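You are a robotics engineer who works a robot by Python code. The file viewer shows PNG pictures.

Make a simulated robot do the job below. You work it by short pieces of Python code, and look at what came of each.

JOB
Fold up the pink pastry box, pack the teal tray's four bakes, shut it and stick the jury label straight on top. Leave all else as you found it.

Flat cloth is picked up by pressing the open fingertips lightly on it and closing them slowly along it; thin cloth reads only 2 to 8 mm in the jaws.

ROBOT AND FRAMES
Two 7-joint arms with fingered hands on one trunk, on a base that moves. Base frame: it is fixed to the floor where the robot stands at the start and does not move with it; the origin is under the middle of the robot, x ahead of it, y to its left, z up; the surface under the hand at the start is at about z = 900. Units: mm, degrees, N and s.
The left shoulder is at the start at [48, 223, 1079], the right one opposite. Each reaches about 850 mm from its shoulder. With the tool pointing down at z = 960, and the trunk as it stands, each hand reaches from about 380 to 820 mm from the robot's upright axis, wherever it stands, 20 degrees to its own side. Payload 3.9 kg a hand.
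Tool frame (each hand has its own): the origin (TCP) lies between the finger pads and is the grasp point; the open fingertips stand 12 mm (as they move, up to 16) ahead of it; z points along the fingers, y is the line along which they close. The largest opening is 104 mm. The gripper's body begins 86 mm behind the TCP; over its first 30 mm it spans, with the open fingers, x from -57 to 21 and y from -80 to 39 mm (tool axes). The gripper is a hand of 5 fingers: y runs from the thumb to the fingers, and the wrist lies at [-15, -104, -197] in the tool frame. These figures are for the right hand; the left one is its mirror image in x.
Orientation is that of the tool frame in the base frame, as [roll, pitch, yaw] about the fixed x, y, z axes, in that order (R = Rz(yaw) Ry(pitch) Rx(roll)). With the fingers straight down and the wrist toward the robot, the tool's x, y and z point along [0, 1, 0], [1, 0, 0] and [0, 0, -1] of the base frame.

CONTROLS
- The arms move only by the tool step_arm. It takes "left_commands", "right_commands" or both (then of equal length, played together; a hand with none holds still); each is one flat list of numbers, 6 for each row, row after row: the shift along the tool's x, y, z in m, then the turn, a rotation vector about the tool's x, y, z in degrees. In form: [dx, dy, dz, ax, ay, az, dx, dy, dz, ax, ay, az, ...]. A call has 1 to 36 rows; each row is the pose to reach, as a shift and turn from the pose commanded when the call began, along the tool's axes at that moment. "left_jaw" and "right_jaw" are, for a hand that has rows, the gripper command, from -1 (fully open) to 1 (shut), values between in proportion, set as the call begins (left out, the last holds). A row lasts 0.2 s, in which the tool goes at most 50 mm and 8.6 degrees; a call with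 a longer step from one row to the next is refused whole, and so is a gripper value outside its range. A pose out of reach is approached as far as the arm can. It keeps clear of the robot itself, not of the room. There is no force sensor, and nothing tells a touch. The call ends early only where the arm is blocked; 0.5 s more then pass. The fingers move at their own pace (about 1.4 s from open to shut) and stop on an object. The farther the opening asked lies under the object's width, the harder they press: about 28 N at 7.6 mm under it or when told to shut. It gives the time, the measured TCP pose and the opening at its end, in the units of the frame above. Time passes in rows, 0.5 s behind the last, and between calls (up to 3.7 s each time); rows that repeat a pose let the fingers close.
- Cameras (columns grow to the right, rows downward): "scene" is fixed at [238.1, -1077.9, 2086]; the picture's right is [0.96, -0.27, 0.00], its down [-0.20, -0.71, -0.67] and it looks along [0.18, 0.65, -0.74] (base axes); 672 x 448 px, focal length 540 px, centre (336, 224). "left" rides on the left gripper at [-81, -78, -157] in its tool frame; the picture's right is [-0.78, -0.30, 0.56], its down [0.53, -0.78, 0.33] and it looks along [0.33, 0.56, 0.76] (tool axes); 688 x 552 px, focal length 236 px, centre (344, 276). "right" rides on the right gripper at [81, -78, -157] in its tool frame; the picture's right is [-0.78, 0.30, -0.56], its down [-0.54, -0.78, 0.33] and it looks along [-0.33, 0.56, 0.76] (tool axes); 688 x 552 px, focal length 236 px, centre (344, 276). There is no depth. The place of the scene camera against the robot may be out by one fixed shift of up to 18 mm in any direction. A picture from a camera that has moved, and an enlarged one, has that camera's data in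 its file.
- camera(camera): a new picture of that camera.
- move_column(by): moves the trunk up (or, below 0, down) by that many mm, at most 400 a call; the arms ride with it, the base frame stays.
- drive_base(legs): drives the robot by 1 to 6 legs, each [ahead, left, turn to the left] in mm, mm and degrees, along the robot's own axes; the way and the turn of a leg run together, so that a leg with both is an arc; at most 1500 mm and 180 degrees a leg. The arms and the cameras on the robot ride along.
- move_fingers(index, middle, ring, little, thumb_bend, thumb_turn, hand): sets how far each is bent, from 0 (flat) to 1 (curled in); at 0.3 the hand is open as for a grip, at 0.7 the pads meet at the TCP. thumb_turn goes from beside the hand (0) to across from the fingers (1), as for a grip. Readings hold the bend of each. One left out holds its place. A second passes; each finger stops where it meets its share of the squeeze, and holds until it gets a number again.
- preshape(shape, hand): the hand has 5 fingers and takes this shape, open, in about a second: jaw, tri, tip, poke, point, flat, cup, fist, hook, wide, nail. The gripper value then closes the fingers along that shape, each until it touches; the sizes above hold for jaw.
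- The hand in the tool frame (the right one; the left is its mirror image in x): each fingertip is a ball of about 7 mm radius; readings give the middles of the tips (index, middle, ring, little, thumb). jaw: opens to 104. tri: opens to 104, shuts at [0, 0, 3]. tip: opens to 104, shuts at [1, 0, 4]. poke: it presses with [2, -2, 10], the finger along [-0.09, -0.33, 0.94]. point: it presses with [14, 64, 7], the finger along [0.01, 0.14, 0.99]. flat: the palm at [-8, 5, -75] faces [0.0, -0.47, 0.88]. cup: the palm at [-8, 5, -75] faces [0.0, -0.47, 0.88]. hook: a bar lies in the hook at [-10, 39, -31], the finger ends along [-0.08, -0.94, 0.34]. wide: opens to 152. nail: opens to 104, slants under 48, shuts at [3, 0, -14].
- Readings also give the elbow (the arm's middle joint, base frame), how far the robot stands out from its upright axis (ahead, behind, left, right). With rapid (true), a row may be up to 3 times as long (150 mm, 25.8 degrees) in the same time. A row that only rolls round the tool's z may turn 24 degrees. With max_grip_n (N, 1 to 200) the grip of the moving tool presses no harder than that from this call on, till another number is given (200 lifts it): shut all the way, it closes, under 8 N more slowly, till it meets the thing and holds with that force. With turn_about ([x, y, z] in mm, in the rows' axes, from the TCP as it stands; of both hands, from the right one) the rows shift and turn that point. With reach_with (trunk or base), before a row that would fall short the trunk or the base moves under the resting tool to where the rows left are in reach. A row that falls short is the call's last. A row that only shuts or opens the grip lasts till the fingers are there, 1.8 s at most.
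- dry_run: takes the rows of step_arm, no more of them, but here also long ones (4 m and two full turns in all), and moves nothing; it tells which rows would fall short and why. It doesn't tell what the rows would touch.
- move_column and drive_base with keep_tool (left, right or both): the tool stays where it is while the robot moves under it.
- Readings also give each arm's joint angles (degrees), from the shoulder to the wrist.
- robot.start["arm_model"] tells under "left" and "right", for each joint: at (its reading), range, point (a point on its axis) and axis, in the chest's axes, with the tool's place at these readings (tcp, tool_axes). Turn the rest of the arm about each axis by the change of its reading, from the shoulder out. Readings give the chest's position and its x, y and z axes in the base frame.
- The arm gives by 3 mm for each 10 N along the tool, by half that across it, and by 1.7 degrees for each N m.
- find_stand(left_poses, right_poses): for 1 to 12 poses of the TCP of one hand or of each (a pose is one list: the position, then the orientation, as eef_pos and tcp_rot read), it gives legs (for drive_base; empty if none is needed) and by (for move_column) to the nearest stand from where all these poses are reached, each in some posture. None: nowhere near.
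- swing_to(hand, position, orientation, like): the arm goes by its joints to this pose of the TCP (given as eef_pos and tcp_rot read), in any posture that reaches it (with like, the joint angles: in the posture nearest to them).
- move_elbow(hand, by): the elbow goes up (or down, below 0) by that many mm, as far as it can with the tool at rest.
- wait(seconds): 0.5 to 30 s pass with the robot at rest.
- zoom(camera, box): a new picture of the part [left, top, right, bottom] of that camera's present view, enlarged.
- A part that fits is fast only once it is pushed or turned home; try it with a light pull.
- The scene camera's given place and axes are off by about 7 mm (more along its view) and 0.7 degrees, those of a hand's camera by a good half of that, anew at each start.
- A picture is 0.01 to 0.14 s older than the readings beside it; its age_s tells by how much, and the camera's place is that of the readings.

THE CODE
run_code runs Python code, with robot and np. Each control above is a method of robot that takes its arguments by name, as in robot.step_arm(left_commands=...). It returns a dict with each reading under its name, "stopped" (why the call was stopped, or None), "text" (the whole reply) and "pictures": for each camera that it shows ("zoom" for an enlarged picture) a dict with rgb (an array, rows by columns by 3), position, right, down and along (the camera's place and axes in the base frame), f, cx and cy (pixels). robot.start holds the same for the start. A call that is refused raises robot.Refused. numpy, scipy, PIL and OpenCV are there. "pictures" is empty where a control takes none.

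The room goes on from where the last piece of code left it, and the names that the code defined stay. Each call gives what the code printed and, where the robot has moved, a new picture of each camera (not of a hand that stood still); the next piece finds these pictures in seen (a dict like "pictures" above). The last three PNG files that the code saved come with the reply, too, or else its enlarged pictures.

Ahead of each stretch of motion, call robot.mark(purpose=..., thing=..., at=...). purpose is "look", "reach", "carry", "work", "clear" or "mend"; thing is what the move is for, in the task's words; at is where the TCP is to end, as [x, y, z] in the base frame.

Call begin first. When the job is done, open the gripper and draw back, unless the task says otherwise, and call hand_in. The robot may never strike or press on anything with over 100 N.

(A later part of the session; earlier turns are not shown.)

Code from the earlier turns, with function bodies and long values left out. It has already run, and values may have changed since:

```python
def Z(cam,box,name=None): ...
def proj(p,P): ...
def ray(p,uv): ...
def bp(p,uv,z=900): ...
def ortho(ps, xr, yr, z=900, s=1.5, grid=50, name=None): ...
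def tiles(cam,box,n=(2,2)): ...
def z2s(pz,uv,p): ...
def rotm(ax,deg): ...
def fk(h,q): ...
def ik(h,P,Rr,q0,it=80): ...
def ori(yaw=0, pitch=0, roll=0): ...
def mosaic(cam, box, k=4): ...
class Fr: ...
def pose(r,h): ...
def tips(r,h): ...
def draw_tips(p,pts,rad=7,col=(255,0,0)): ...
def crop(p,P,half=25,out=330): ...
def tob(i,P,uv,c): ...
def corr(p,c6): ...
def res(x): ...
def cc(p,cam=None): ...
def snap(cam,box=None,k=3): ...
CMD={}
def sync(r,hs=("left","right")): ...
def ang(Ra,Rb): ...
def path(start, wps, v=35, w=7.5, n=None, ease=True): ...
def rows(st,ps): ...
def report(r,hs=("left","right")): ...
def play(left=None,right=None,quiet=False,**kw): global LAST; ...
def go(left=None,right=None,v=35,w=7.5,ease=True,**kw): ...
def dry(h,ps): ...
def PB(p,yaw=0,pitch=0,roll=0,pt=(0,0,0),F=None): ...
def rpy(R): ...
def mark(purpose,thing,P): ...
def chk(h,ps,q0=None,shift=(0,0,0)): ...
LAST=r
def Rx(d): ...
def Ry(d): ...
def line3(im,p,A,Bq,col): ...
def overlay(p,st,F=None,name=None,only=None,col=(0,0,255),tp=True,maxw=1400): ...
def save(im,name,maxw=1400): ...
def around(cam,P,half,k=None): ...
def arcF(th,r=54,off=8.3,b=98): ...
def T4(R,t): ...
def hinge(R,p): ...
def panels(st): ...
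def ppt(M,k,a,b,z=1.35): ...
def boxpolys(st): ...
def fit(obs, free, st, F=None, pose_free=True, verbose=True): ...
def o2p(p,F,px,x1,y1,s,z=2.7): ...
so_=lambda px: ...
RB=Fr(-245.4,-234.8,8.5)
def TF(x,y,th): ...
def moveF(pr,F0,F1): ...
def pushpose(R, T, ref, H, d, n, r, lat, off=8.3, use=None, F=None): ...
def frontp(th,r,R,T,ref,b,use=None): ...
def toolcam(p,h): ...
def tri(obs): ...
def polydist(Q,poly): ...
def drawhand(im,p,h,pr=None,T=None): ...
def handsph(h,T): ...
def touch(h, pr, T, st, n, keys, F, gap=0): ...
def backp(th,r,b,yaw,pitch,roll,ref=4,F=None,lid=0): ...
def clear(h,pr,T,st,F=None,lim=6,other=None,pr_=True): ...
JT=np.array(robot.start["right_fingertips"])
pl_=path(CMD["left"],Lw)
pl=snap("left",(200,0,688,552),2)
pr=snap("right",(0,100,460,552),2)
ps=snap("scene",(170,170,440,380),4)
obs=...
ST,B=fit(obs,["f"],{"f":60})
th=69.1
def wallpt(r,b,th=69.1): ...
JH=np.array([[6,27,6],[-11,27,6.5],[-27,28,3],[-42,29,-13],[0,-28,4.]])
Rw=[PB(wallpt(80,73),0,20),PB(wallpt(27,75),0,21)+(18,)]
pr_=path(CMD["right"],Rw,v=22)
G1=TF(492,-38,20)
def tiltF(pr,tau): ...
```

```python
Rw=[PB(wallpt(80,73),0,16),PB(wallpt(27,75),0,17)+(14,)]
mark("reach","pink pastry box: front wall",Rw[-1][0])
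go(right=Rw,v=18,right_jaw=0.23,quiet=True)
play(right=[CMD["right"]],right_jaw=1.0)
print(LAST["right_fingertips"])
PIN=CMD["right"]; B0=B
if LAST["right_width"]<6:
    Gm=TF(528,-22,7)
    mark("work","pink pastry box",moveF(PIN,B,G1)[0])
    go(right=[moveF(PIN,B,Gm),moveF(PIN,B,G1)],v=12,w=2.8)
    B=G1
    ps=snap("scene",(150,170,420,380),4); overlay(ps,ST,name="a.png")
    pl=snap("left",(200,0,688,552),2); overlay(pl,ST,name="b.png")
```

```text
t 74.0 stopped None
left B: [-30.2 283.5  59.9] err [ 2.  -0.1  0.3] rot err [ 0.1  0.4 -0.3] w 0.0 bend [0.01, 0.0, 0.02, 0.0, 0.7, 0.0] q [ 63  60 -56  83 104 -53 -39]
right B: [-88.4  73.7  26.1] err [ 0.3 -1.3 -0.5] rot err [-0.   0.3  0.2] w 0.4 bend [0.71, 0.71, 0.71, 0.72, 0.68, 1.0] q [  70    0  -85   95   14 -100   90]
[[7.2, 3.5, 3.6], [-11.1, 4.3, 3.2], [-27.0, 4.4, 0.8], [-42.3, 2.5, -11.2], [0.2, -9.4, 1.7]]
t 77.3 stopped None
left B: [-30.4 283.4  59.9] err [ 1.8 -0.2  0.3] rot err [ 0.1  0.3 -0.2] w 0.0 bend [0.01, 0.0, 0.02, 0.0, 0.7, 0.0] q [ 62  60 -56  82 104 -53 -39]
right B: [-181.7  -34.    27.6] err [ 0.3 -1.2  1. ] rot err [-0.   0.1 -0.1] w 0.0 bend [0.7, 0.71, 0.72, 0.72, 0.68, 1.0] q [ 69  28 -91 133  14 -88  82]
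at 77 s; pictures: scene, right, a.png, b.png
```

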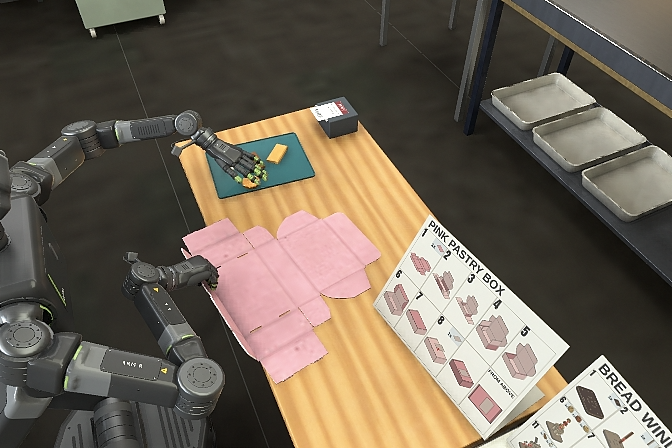

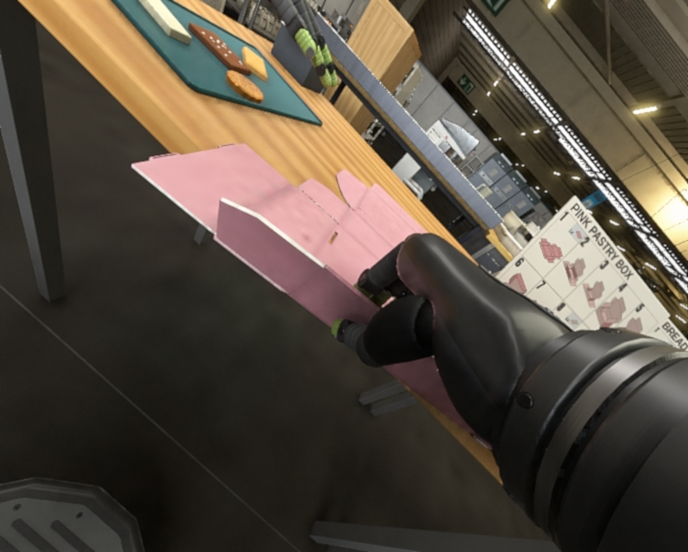

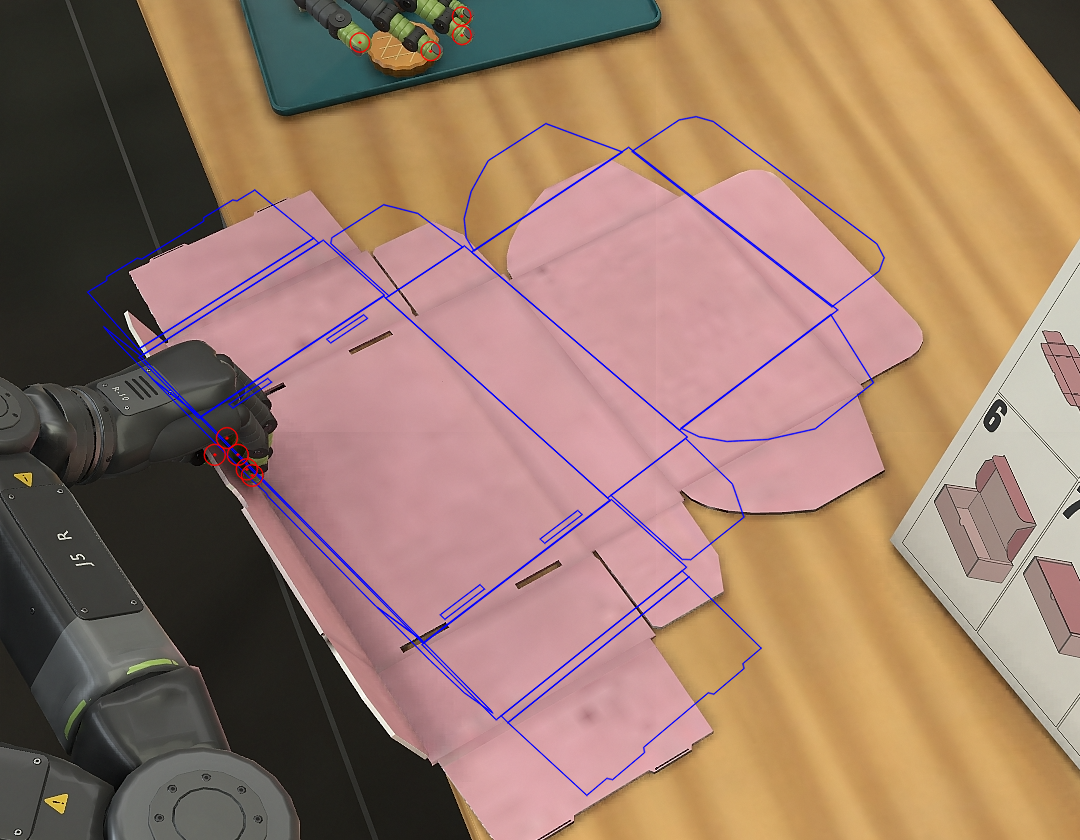

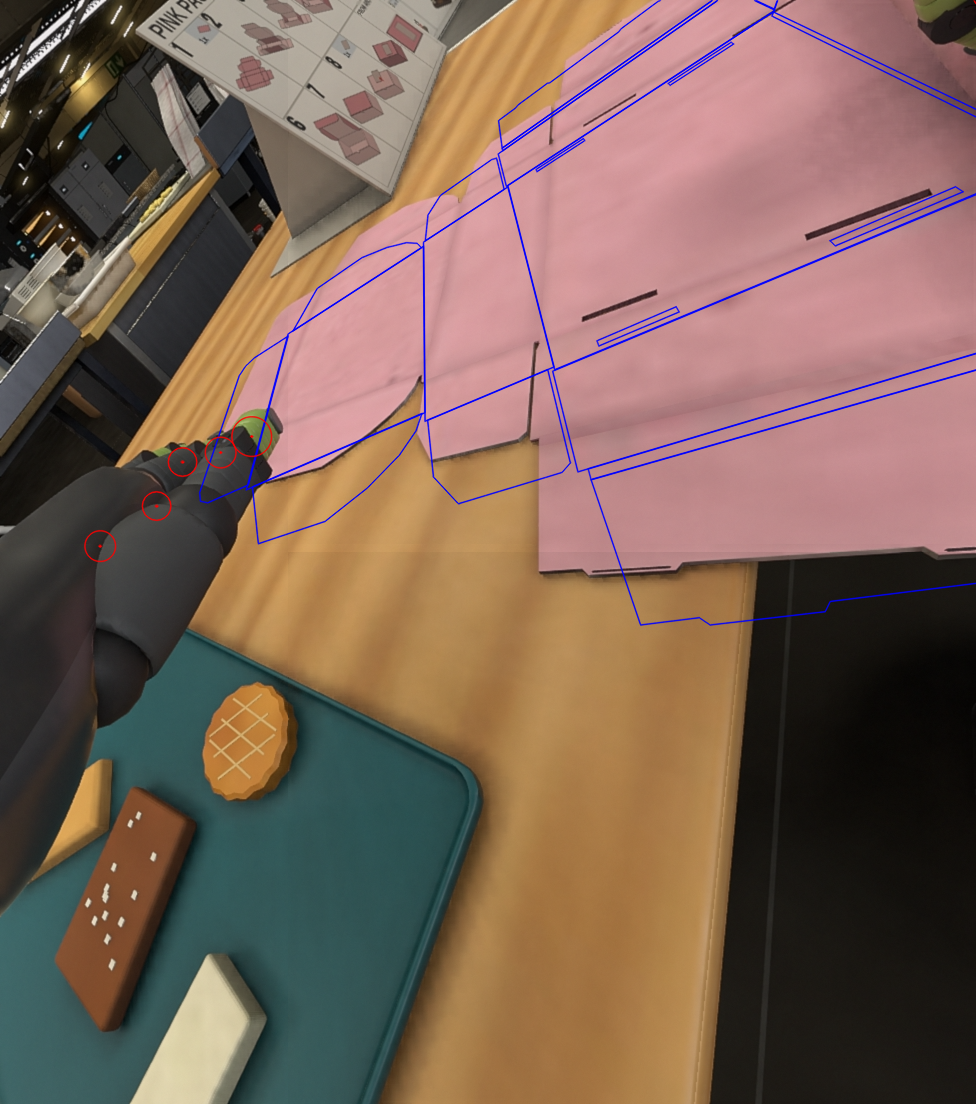

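```python
obs=[(ps,(371,342),"base",41.7,116.7),(ps,(538,574),"base",41.7,-116.7),(ps,(423,637),"base",-41.7,-116.7),(ps,(311,191),"iL",73,273.7),(ps,(129,272),"iL",-73,273.7),(ps,(713,732),"iR",73,-273.7),(ps,(324,635),"f",-151.7,-120.6),(pl,(620,305),"base",41.7,116.7),(pl,(868,214),"base",-41.7,116.7),(pl,(610,110),"base",41.7,-116.7)]
ST,B=fit(obs,["f"],{"f":60}); print(RB.l(B.o),B.th-8.5,B.l(tips(LAST,"right")))
P,R=CMD["right"]; P2,R2=tiltF((P,R),14); R2=RB.R@Ry(-11)@RB.R.T@R
Rw=[(P2,R2)]
print(dry("right",path(CMD["right"],Rw,v=4,w=2)))
mark("work","pink pastry box",P2)
go(right=Rw,v=4,w=2.2)
ps=snap("scene",(150,170,420,400),4); save(ps["rgb"],"a.png")
pl=snap("left",(200,0,688,400),2); save(pl["rgb"],"b.png")
```

```text
pose [ 239.2 -218.6] 18.78 {'f': 69.2} res [-1.   1.1 -0.3  1.3  0.5  1.2 -1.  -0.1 -0.4  0.6 -0.7  0.2 -0.2 -0.2 -1.   1.1 -1.   1.1 -0.1  1. ]
[481.6 -55.6   0. ] 10.283609229121286 [[-81.5  79.2  25.9]
 [-81.4  62.6  25.8]
 [-82.1  46.2  28.9]
 [-83.3  31.1  40.4]
 [-93.6  73.3  23. ]]
every row is in reach
right fingertips at the last pose, as now bent (base frame): [[132.0, -170.0, 909.0], [138.0, -186.0, 910.0], [142.0, -200.0, 914.0], [143.0, -216.0, 925.0], [123.0, -179.0, 905.0]]
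t 78.7 stopped None
left B: [144.9 337.5  60.2] err [ 1.6 -0.9  0.6] rot err [ 0.2  0.2 -0.2] w 0.0 bend [0.01, 0.0, 0.02, 0.0, 0.7, 0.0] q [ 62  60 -56  82 104 -53 -39]
right B: [-93.2  75.   13.2] err [-1.8 -0.3  2.7] rot err [-0.  -0.2 -0.3] w 0.0 bend [0.7, 0.71, 0.72, 0.72, 0.68, 1.0] q [ 64  27 -99 134  -8 -91  84]
at 79 s; pictures: scene, right, a.png, b.png
```

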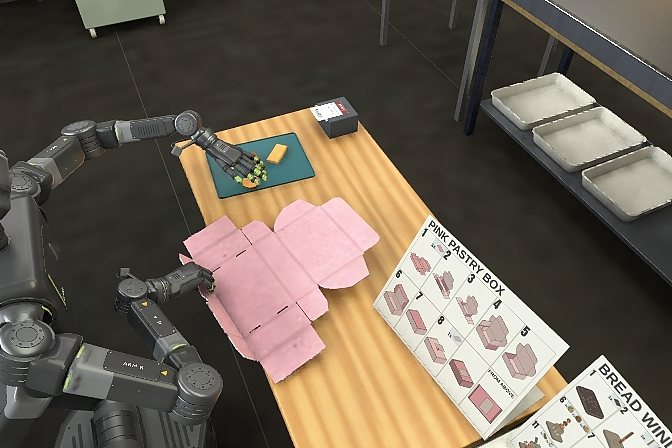

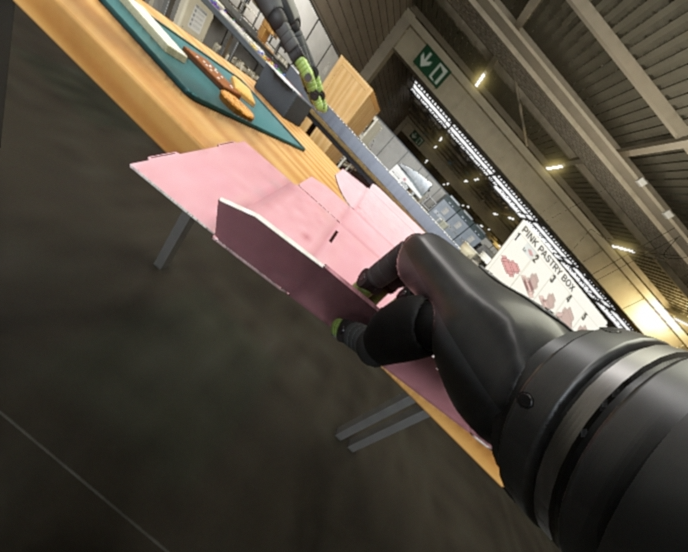

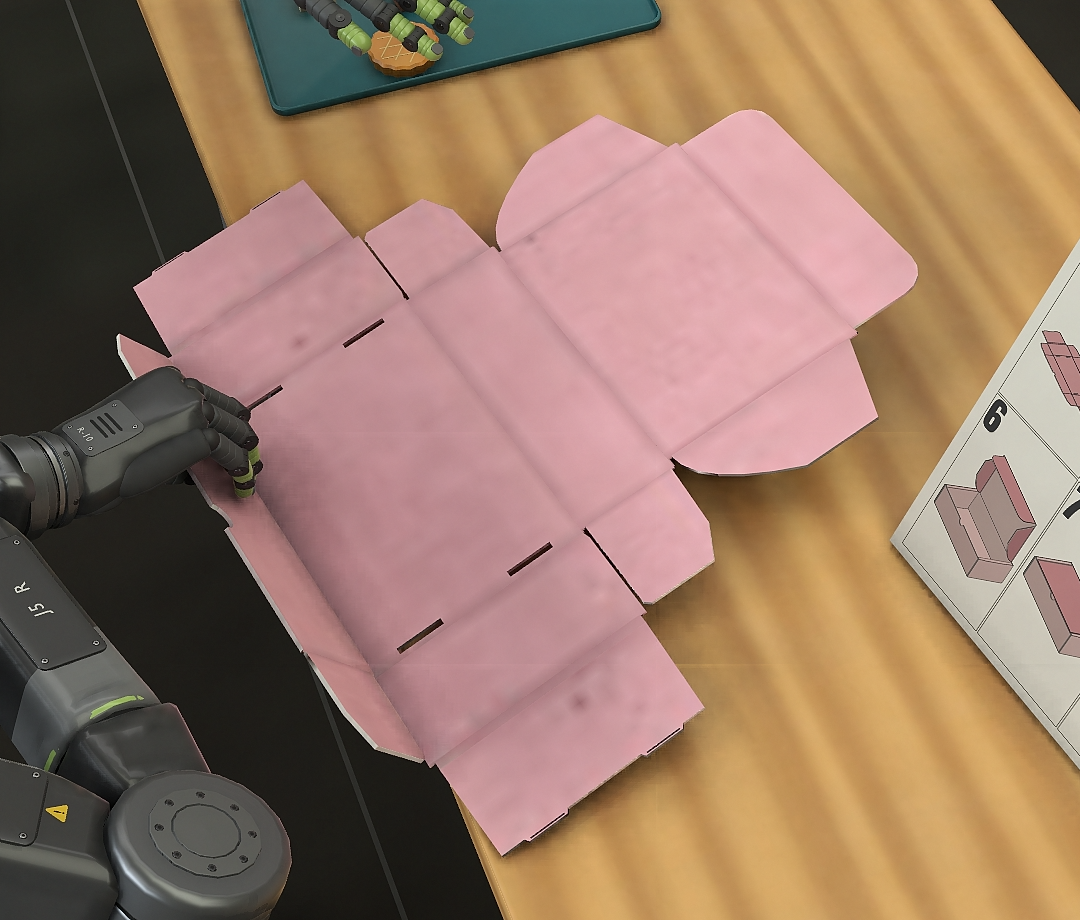

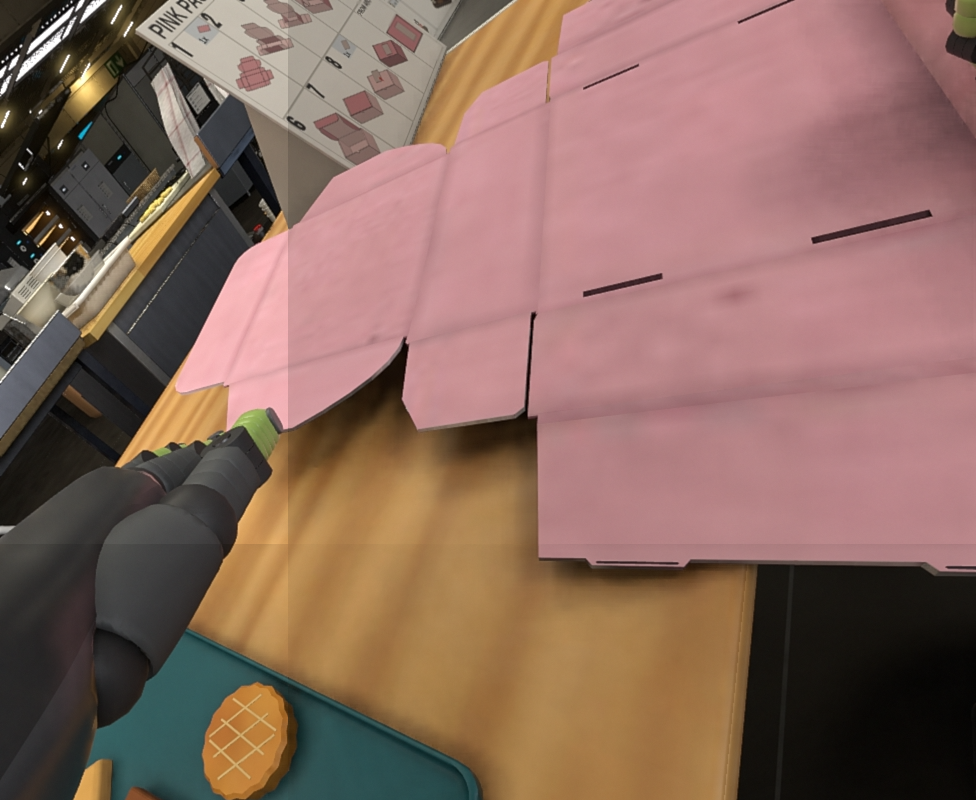

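```python
obs=[(ps,(363,333),"base",41.7,116.7),(ps,(530,559),"base",41.7,-116.7),(ps,(420,636),"base",-41.7,-116.7),(ps,(304,180),"iL",73,273.7),(ps,(133,288),"iL",-73,273.7),(ps,(703,706),"iR",73,-273.7),(ps,(302,653),"f",-151.7,-120.6),(ps,(598,115),"wL",277.4,176),(ps,(680,143),"lid",306.7,112.5),(ps,(857,333),"lid",306.7,-112.5),(ps,(422,199),"ebL",134,194.6),
(pl,(623,285),"base",41.7,116.7),(pl,(871,227),"base",-41.7,116.7),(pl,(611,76),"base",41.7,-116.7),(pl,(418,429),"ebL",134,194.6),(pl,(539,557),"iL",73,273.7),(pl,(223,383),"lid",306.7,112.5),(pl,(405,338),"lid",152.5,112.5)]
STt,Bt=fit(obs,["f","tilt","roll","dz","b","lid"],{"f":65,"tilt":12}); print(RB.l(Bt.o),Bt.th-8.5)
M=panels(STt); print([ppt(M,*a) for a in [("ebL",134,195),("wL",177,150),("wL",220,176),("wL",250,176)]])
FT=np.array(LAST["left_fingertips"]); print(FT)
for p_,yw,pt in [((228,205,25),-68,20),((236,160,11),-68,21),((240,128,10.5),-68,21),((236,118,10.5),-68,21)]:
    pr_=PB(p_,yw,pt,0,pt=FT[1],F=Bt); print(p_,Bt.l(FT@pr_[1].T+pr_[0])[[4,0,1]].round().ravel()); clear("left",pr_,FT,STt,Bt,lim=14); chk("left",[pr_])
```

```text
pose [ 236.8 -219.1] 19.0 {'f': 69.0, 'tilt': 12.0, 'roll': -2.2, 'dz': 8.6, 'b': -3.2, 'lid': 1.2} res [ 0.2  0.4 -0.5  0.6 -0.2  0.4 -0.6  0.1  0.3  0.   0.2  1.1 -0.3 -0.3  0.1 -0.4 -2.7 -0.3  0.1  0.1  0.5  0.8 -1.1 -0.3 -1.  -0.3 -0.2 -0.6 -1.   0.6 -0.8 -0.  -0.8
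  1.7  1.3 -1.2]
[479.2 -55.8   0. ] 10.496133052561422
[array([133. , 194.8,  28.6]), array([175. , 149.7,  37.4]), array([217.6, 175.7,  43.8]), array([247.1, 175.6,  49. ])]
[[-11.7  93.1 -21.1]
 [ 10.7 107.2 -20.1]
 [ 32.1  94.2 -19.7]
 [ 53.8  75.9 -36.9]
 [-39.5  57.1 -46.6]]
(228, 205, 25) [160. 238.  33. 202. 209.  21. 228. 205.  25.]
   thumb1/tray 9; ring3/table 13
 ok 49 [ 48  35 -28  58  94 -66 -66] elbow [-169.  494.  107.] wrist [131. 448. 119.]
(236, 160, 11) [168. 193.  18. 210. 164.   7. 236. 160.  11.]
   ring3/table -1; wrist/tray 7
 ok 53 [ 49  30 -29  55  91 -62 -66] elbow [-159.  464.   99.] wrist [138. 404. 101.]
(240, 128, 10.5) [172. 161.  17. 214. 132.   6. 240. 128.  10.]
   ring3/table -2; middle1/wL- 7; wrist/tray 11
 ok 50 [ 51  27 -31  54  90 -60 -64] elbow [-151.  448.  100.] wrist [142. 372. 100.]
(236, 118, 10.5) [168. 151.  17. 210. 122.   6. 236. 118.  10.]
   ring3/table -2; middle1/wL- 4; thumb2/ebL- 12; wrist/tray 16
 ok 50 [ 50  27 -33  56  90 -58 -62] elbow [-153.  447.   98.] wrist [138. 362. 100.]
at 79 s; pictures: none, as the robot has not moved
```

```python
def lidarc(F,specs):
    return [backp(*a,F=F) for a in specs]
specs=[(20,103,140,-66,17,0),(32,100,130,-70,21,0),(45,95,116,-75,25,0),(60,90,104,-80,25,0),(80,85,100,-85,25,0),(100,84,98,-88,22,0),(118,84,98,-88,20,0)]
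for G2 in (TF(522,-56,10.5),):
    Rhold=PB((-45,72,12),0,8,F=G2)
    for a,(pr_,st) in zip(specs,lidarc(G2,specs)):
        print(a,G2.l(FT@pr_[1].T+pr_[0])[[4,0,1]].round().ravel()); clear("left",pr_,FT,dict(st,f=69),G2,lim=8,other=(Rhold,JT)); chk("left",[pr_])
    for aT,pit in ((-45,8),(-52,8),(-55,12)):
        Rhold=PB((aT+59,72,9.7),0,pit,pt=JT[1],F=G2); clear("right",Rhold,JT,{"f":69,"b":118,"lid":4},G2,lim=25); print(G2.l(JT@Rhold[1].T+Rhold[0]).ravel())
for p_,yw,pt in [((226,205,30),-66,17),((244,160,15),-66,18),((252,112,14),-66,18)]:
    pr_=PB(p_,yw,pt,0,pt=FT[1],F=Bt); print(p_,Bt.l(FT@pr_[1].T+pr_[0])[[4,0,1]].round().ravel()); clear("left",pr_,FT,STt,Bt,lim=14); chk("left",[pr_])
```

```text
(20, 103, 140, -66, 17, 0) [180. 140.  24. 223. 113.  10. 249. 110.  13.]
   thumb2/wL- 0; ring3/table 2
 ok 30 [ 64  17 -34  32  87 -60 -69] elbow [-110.  387.  149.] wrist [188. 336. 121.]
(32, 100, 130, -70, 21, 0) [171. 130.  42. 212.  99.  31. 238.  94.  36.]
   thumb2/wL- 0
 ok 28 [ 64  16 -30  30  88 -63 -74] elbow [-108.  379.  152.] wrist [191. 334. 125.]
(45, 95, 116, -75, 25, 0) [154. 116.  60. 193.  81.  52. 218.  74.  57.]
   thumb2/wL- 0; thumb3/lid- 2
 ok 28 [ 64  14 -27  30  90 -67 -78] elbow [-108.  373.  151.] wrist [191. 326. 128.]
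(60, 90, 104, -80, 25, 0) [133. 104.  74. 167.  66.  66. 192.  57.  71.]
   thumb2/wL- 0; thumb3/lid- 0
 ok 33 [ 64  15 -30  35  92 -70 -76] elbow [-108.  376.  149.] wrist [188. 313. 143.]
(80, 85, 100, -85, 25, 0) [103. 100.  83. 135.  59.  75. 158.  48.  81.]
   thumb3/lid- 0; thumb3/wL- 2; thumb3/b- 6
 ok 40 [ 62  17 -33  43  95 -72 -74] elbow [-114.  388.  140.] wrist [178. 307. 152.]
(100, 84, 98, -88, 22, 0) [ 74.  98.  86. 103.  56.  76. 126.  43.  80.]
   thumb3/lid- 0; thumb3/wL- 3; thumb3/b- 5
 ok 43 [ 60  21 -38  53  96 -72 -68] elbow [-120.  410.  134.] wrist [160. 299. 165.]
(118, 84, 98, -88, 20, 0) [ 48.  98.  80.  78.  56.  68. 100.  44.  72.]
   thumb3/lid- 0; thumb3/wL- 3; thumb3/b- 5
 ok 45 [ 57  25 -41  63  96 -70 -62] elbow [-132.  435.  124.] wrist [134. 296. 166.]
   thumb1/f+ -13; middle3/base+ 0; middle3/table 3; thumb1/efL+ 19
[  14.2   89.4   10.5   14.    72.     9.7   13.9   55.5   13.1   10.    40.4   32.8 -102.6   83.6   -5.3]
   thumb1/f+ -13; middle3/base+ 0; middle3/table 3; thumb1/efL+ 18
[   7.2   89.4   10.5    7.    72.     9.7    6.9   55.5   13.1    3.    40.4   32.8 -109.6   83.6   -5.3]
   thumb1/f- -14; middle3/base+ 0; middle3/table 3; thumb1/efL- 18
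[   4.1   89.4   10.5    4.    72.     9.7    3.7   55.5   13.1   -1.6   40.4   32.4 -111.2   83.6  -13.4]
(226, 205, 30) [158. 235.  41. 200. 208.  27. 226. 205.  30.]
   
 ok 52 [ 49  39 -33  64  93 -63 -58] elbow [-172.  510.  117.] wrist [122. 440. 138.]
(244, 160, 15) [175. 191.  25. 218. 163.  12. 244. 160.  15.]
   ring3/table 4; middle2/wL- 13; wrist/tray 22
 ok 54 [ 52  31 -34  57  90 -60 -60] elbow [-154.  471.  111.] wrist [140. 396. 118.]
(252, 112, 14) [183. 143.  24. 226. 115.  11. 252. 112.  14.]
   middle1/wL- -4; ring3/table 3
 ok 49 [ 54  26 -37  54  88 -57 -57] elbow [-140.  442.  114.] wrist [148. 348. 117.]
at 79 s; pictures: none, as the robot has not moved
```

```python
Lw=[PB((222,222,45),-66,16,pt=FT[1],F=Bt),PB((242,168,16),-66,18,pt=FT[1],F=Bt)+(22,),PB((250,117,14),-66,18,pt=FT[1],F=Bt)+(15,)]
pl_=path(CMD["left"],Lw,v=28)
for p_ in pl_[2:]: clear("left",p_,FT,STt,Bt,lim=8)
mark("reach","pink pastry box: lid and back wall",Lw[-1][0])
play(left=pl_)
pl=snap("left",(200,0,688,400),2); overlay(pl,STt,Bt,name="a.png")
ps=snap("scene",(200,150,400,300),5); overlay(ps,STt,Bt,name="b.png")
```

```text
ring3/table 7
   ring3/table 4
   ring3/table 4
   ring3/table 3; middle1/wL- 4
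   middle1/wL- -0; ring3/table 3
   middle1/wL- -2; ring3/table 3
t 81.4 stopped None
left B: [195.6 199.5 -35.5] err [-2.6 -1.7  2.7] rot err [ 0.1 -0.1 -0.1] w 0.0 bend [0.01, 0.01, 0.02, 0.0, 0.7, 0.0] q [ 61  34 -58  58 105 -48 -57]
right B: [-91.   75.3  11.5] err [0.3 0.  1. ] rot err [-0.  -0.1 -0.3] w 0.0 bend [0.7, 0.71, 0.72, 0.72, 0.68, 1.0] q [ 64  27 -99 134  -7 -92  84]
at 81 s; pictures: scene, left, a.png, b.png
```

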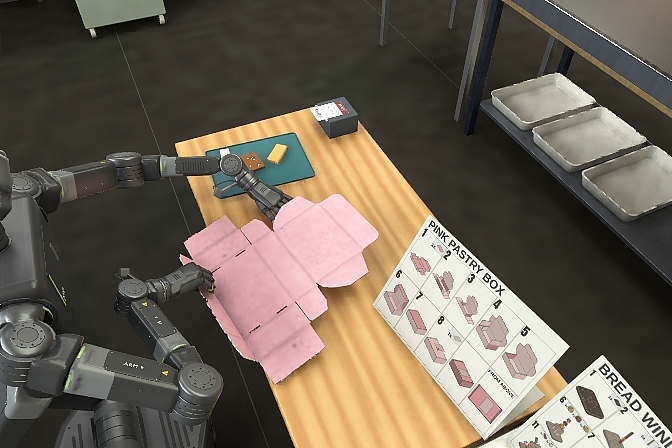

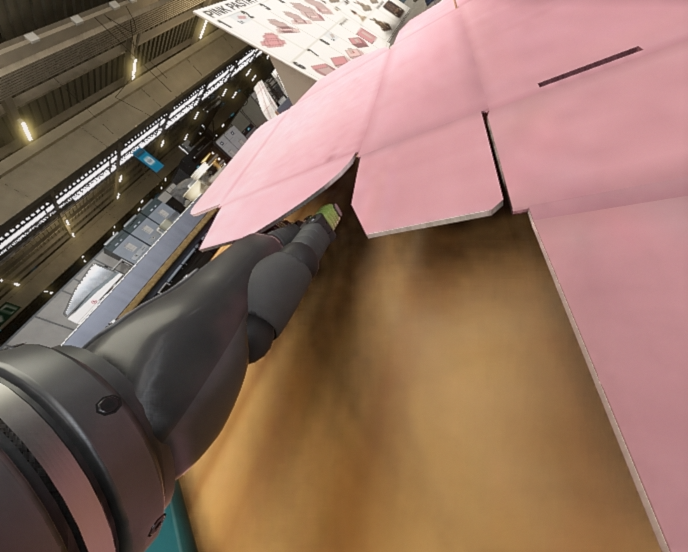

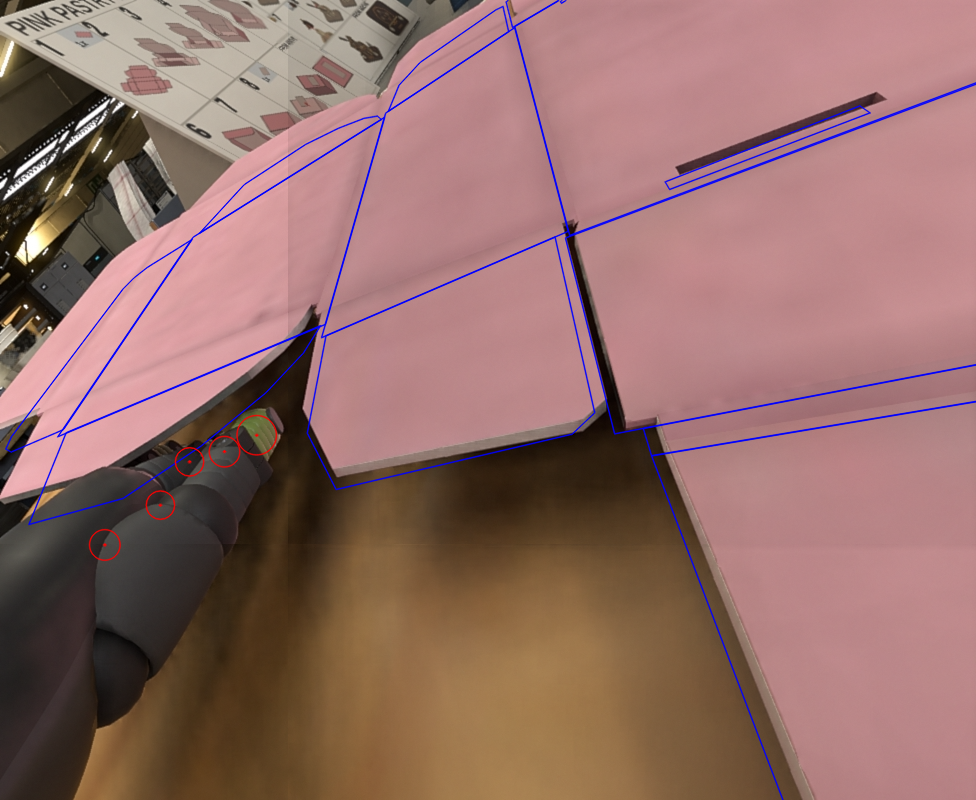

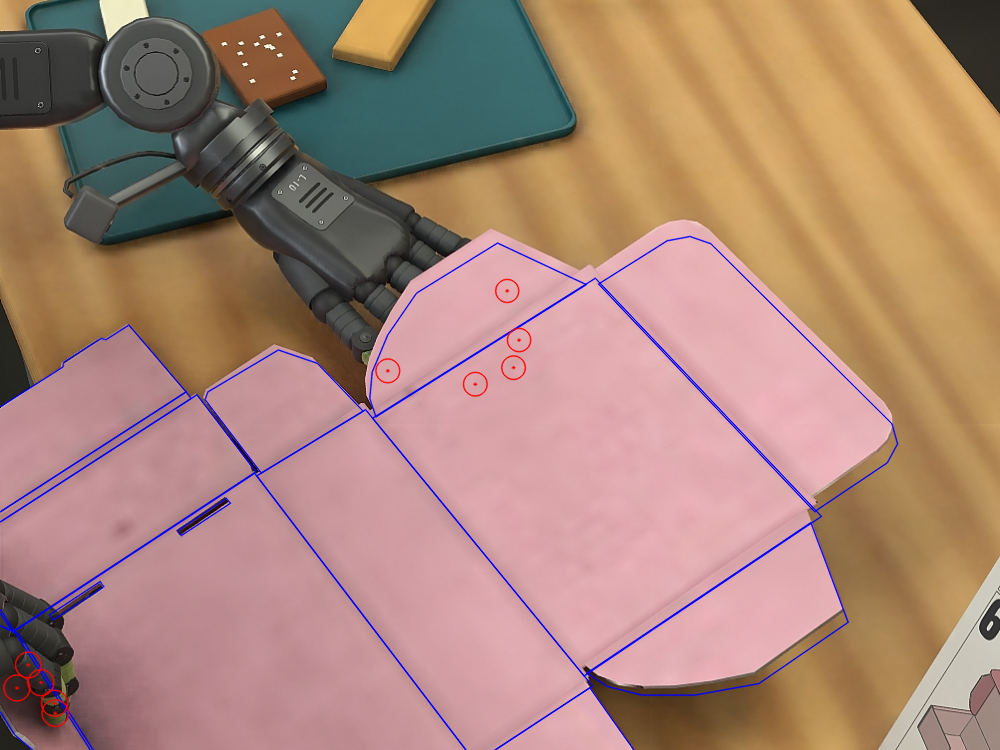

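```python
sh=RB.R@[43,0,0]
Pf,Rf=moveF(PIN,B0,G1); 
Rw=[((CMD["right"][0]+Pf)/2+sh*.25+[0,0,1],RB.R@Ry(-7)@RB.R.T@Rf),(Pf+sh+[0,0,-0.5],RB.R@Ry(-3)@RB.R.T@Rf)]
Lw=[(CMD["left"][0]+sh*.25,CMD["left"][1]),(CMD["left"][0]+sh,CMD["left"][1])]
mark("work","pink pastry box",Rw[-1][0])
go(left=Lw,right=Rw,v=9,w=2)
ps=snap("scene",(170,150,420,400),4); save(ps["rgb"],"a.png")
pl=snap("left",(200,0,688,400),2); save(pl["rgb"],"b.png")
```

```text
t 84.0 stopped None
left B: [239.4 191.2 -35.3] err [-1.1 -2.2  2.9] rot err [ 0.1 -0.1 -0.2] w 0.0 bend [0.01, 0.0, 0.02, 0.0, 0.7, 0.0] q [ 67  23 -55  35 107 -54 -69]
right B: [-45.4  65.2  25.8] err [-1.  -1.6 -0.3] rot err [-0.  -0.3 -0.3] w 0.0 bend [0.7, 0.71, 0.72, 0.72, 0.68, 1.0] q [ 71  29 -92 127  11 -82  81]
at 84 s; pictures: scene, right, left, a.png, b.png
```

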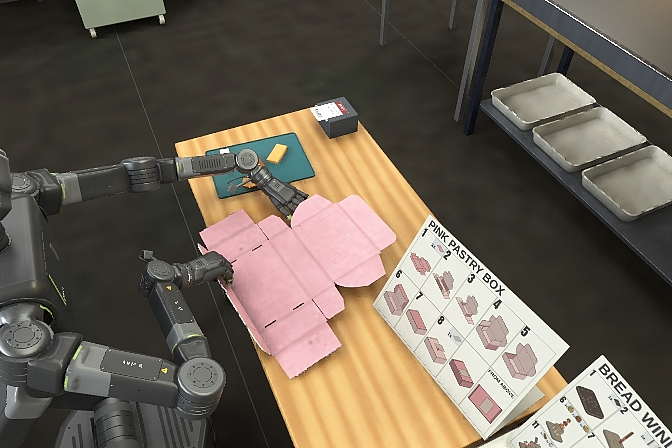

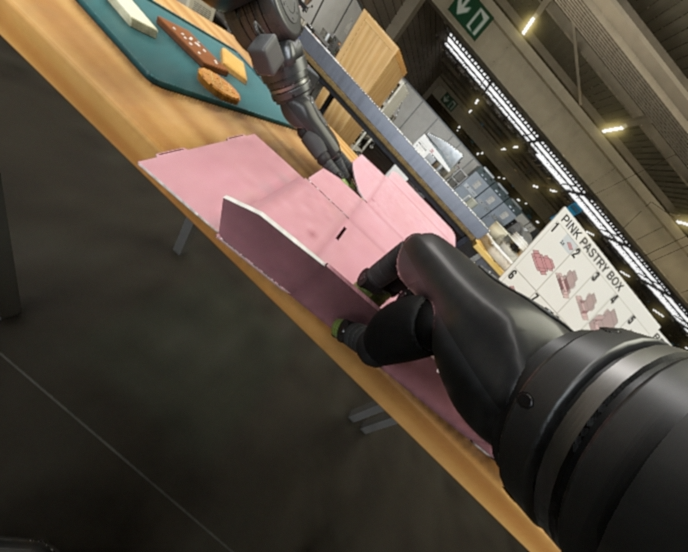

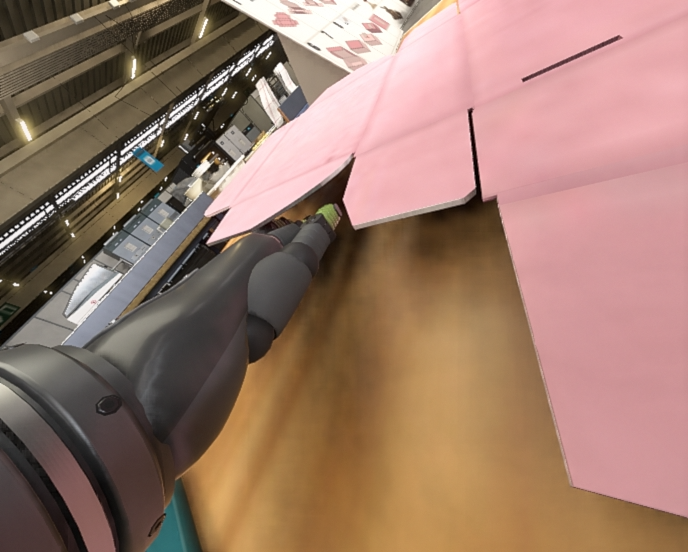

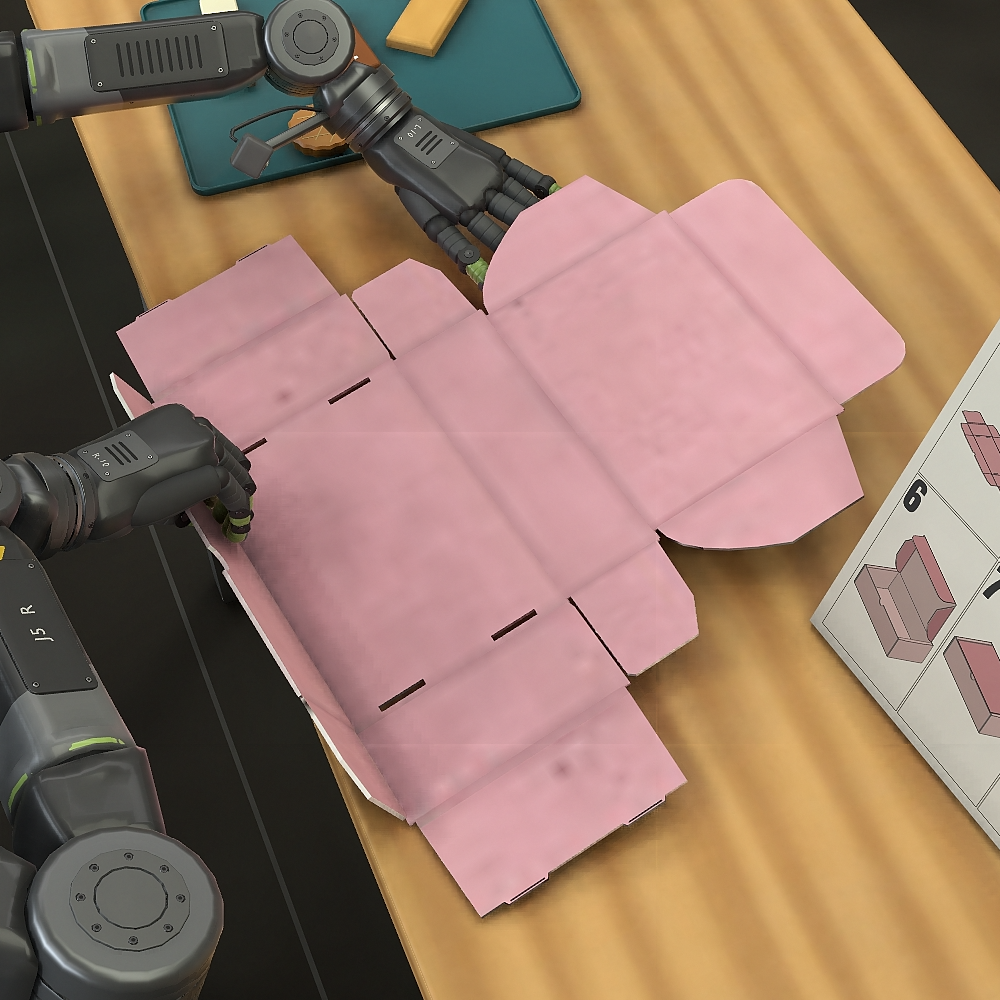

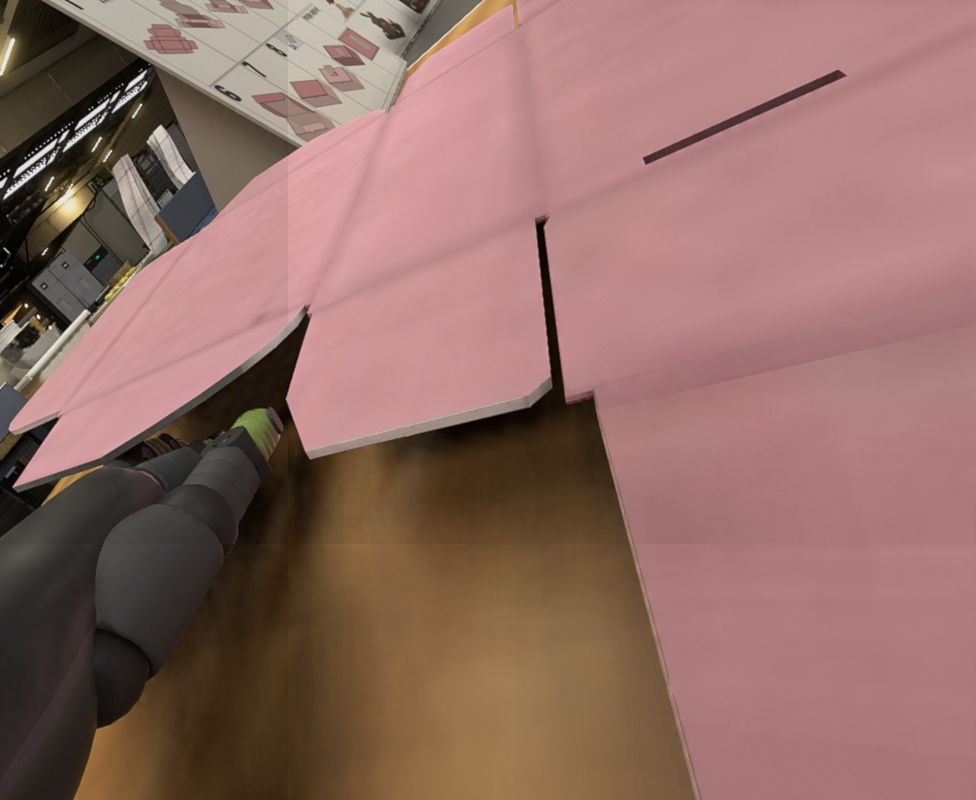

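```python
obs=[(ps,(349,391),"base",41.7,116.7),(ps,(514,625),"base",41.7,-116.7),(ps,(402,695),"base",-41.7,-116.7),(ps,(290,235),"iL",73,273.7),(ps,(116,331),"iL",-73,273.7),(ps,(688,782),"iR",73,-273.7),(ps,(302,698),"f",-151.7,-120.6),(ps,(585,175),"wL",277.4,176),(ps,(666,211),"lid",306.7,112.5),(ps,(844,410),"lid",306.7,-112.5),(ps,(410,258),"ebL",134,194.6),
(pl,(745,117),"base",41.7,116.7),(pl,(306,451),"ebL",134,194.6),(pl,(14,485),"wL",277.4,176),(pl,(307,306),"lid",152.5,112.5)]
STt,Bt=fit(obs,["f","tilt","roll","dz","b","lid"],{"f":65,"tilt":8},Bt); print(RB.l(Bt.o),Bt.th-8.5,Bt.l(tips(LAST,"left")),Bt.l(tips(LAST,"right")))
clear("left",pose(LAST,"left"),FT,STt,Bt,lim=12)
M=panels(STt); print([ppt(M,*a) for a in [("base",-79,120),("base",-79,-120),("base",0,70),("base",79,120),("wL",177,150),("wL",250,176)]])
```

```text
pose [ 280.7 -217.2] 17.12 {'f': 75.4, 'tilt': 8.9, 'roll': -0.0, 'dz': 14.0, 'b': -0.5, 'lid': 2.8} res [-0.2  0.2 -0.2  1.  -0.1  1.  -0.3 -0.6 -0.6  0.2 -0.8  0.7 -0.4 -0.5  0.5  1.3 -1.5 -2.3 -0.2 -0.8 -0.2  1.1 -3.6 -0.6 -1.1 -0.5  0.4  1.9  1.  -0.9]
[522.9 -60.4   0. ] 8.618003730286627 [[218.8 129.   13.5]
 [244.7 128.   19.8]
 [258.7 147.6  12.5]
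 [268.4 177.4  23.2]
 [175.2 155.8  26.5]] [[-83.7  81.4  23.2]
 [-82.5  63.9  24. ]
 [-82.   47.   26.8]
 [-83.6  32.9  39.2]
 [-94.   73.4  21.7]]
   ring3/table 6; middle1/wL- 6
[array([-78.2, 120. ,   4.4]), array([ -78.3, -120. ,    4.5]), array([-0.2, 70. , 16.6]), array([ 77.8, 120. ,  28.9]), array([174.5, 150. ,  44.4]), array([246.2, 176. ,  58.5])]
at 84 s; pictures: none, as the robot has not moved
```

```python
B=Bt
arcs=lidarc(B,specs)
Rw=[PB((-11,72,29),7,7,pt=JT[1])+(3,),PB((-8,72,2.5),5,0,pt=JT[1])+(5,)]
pr_=path(CMD["right"],Rw,v=5,w=3)
print(len(pr_),dry("right",pr_)); print(dry("left",path(CMD["left"],[a[0] for a in arcs])))
pl_=path(CMD["left"],[arcs[0][0]],v=5,w=2)
mark("reach","pink pastry box: floor",Rw[-1][0])
play(left=pl_,right=pr_,right_jaw=-1.0)
print(B.l(tips(LAST,"right")),B.l(tips(LAST,"left")))
ps=snap("scene",(170,150,420,400),4); overlay(ps,{"f":72,"b":20},name="a.png")
pl=snap("left",(200,0,688,400),2); overlay(pl,{"f":72,"b":20},name="b.png")
```

```text
11 every row is in reach
right fingertips at the last pose, as now bent (base frame): [[195.0, -155.0, 902.0], [200.0, -172.0, 903.0], [204.0, -188.0, 906.0], [210.0, -201.0, 919.0], [186.0, -165.0, 904.0]]
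every row is in reach
left fingertips at the last pose, as now bent (base frame): [[337.0, -144.0, 970.0], [363.0, -147.0, 976.0], [379.0, -130.0, 969.0], [392.0, -101.0, 979.0], [297.0, -111.0, 982.0]]
t 86.7 stopped None
left B: [198.2 189.8 -36.3] err [-1.7 -3.7  1.2] rot err [ 0.2  0.1 -0.1] w 0.0 bend [0.01, 0.01, 0.01, 0.0, 0.7, 0.0] q [ 70  17 -55  25 107 -56 -74]
right B: [-65.1  78.2  12.3] err [ 1.9 -0.3  6. ] rot err [-0.1 -1.1  0.3] w 96.1 bend [0.3, 0.31, 0.3, 0.33, 0.33, 0.97] q [ 74  23 -85 112  37 -84  75]
[[  -8.7   89.    10. ]
 [  -4.8   72.4   10.5]
 [  -4.4   55.8   13.5]
 [  -7.7   41.3   31.6]
 [-123.8   72.8    9.4]] [[221.3 108.2  10.9]
 [245.9 106.5  11.3]
 [261.8 125.5   9.8]
 [272.5 154.9  21. ]
 [178.8 136.1  24.8]]
at 92 s; pictures: scene, right, left, a.png, b.png
```

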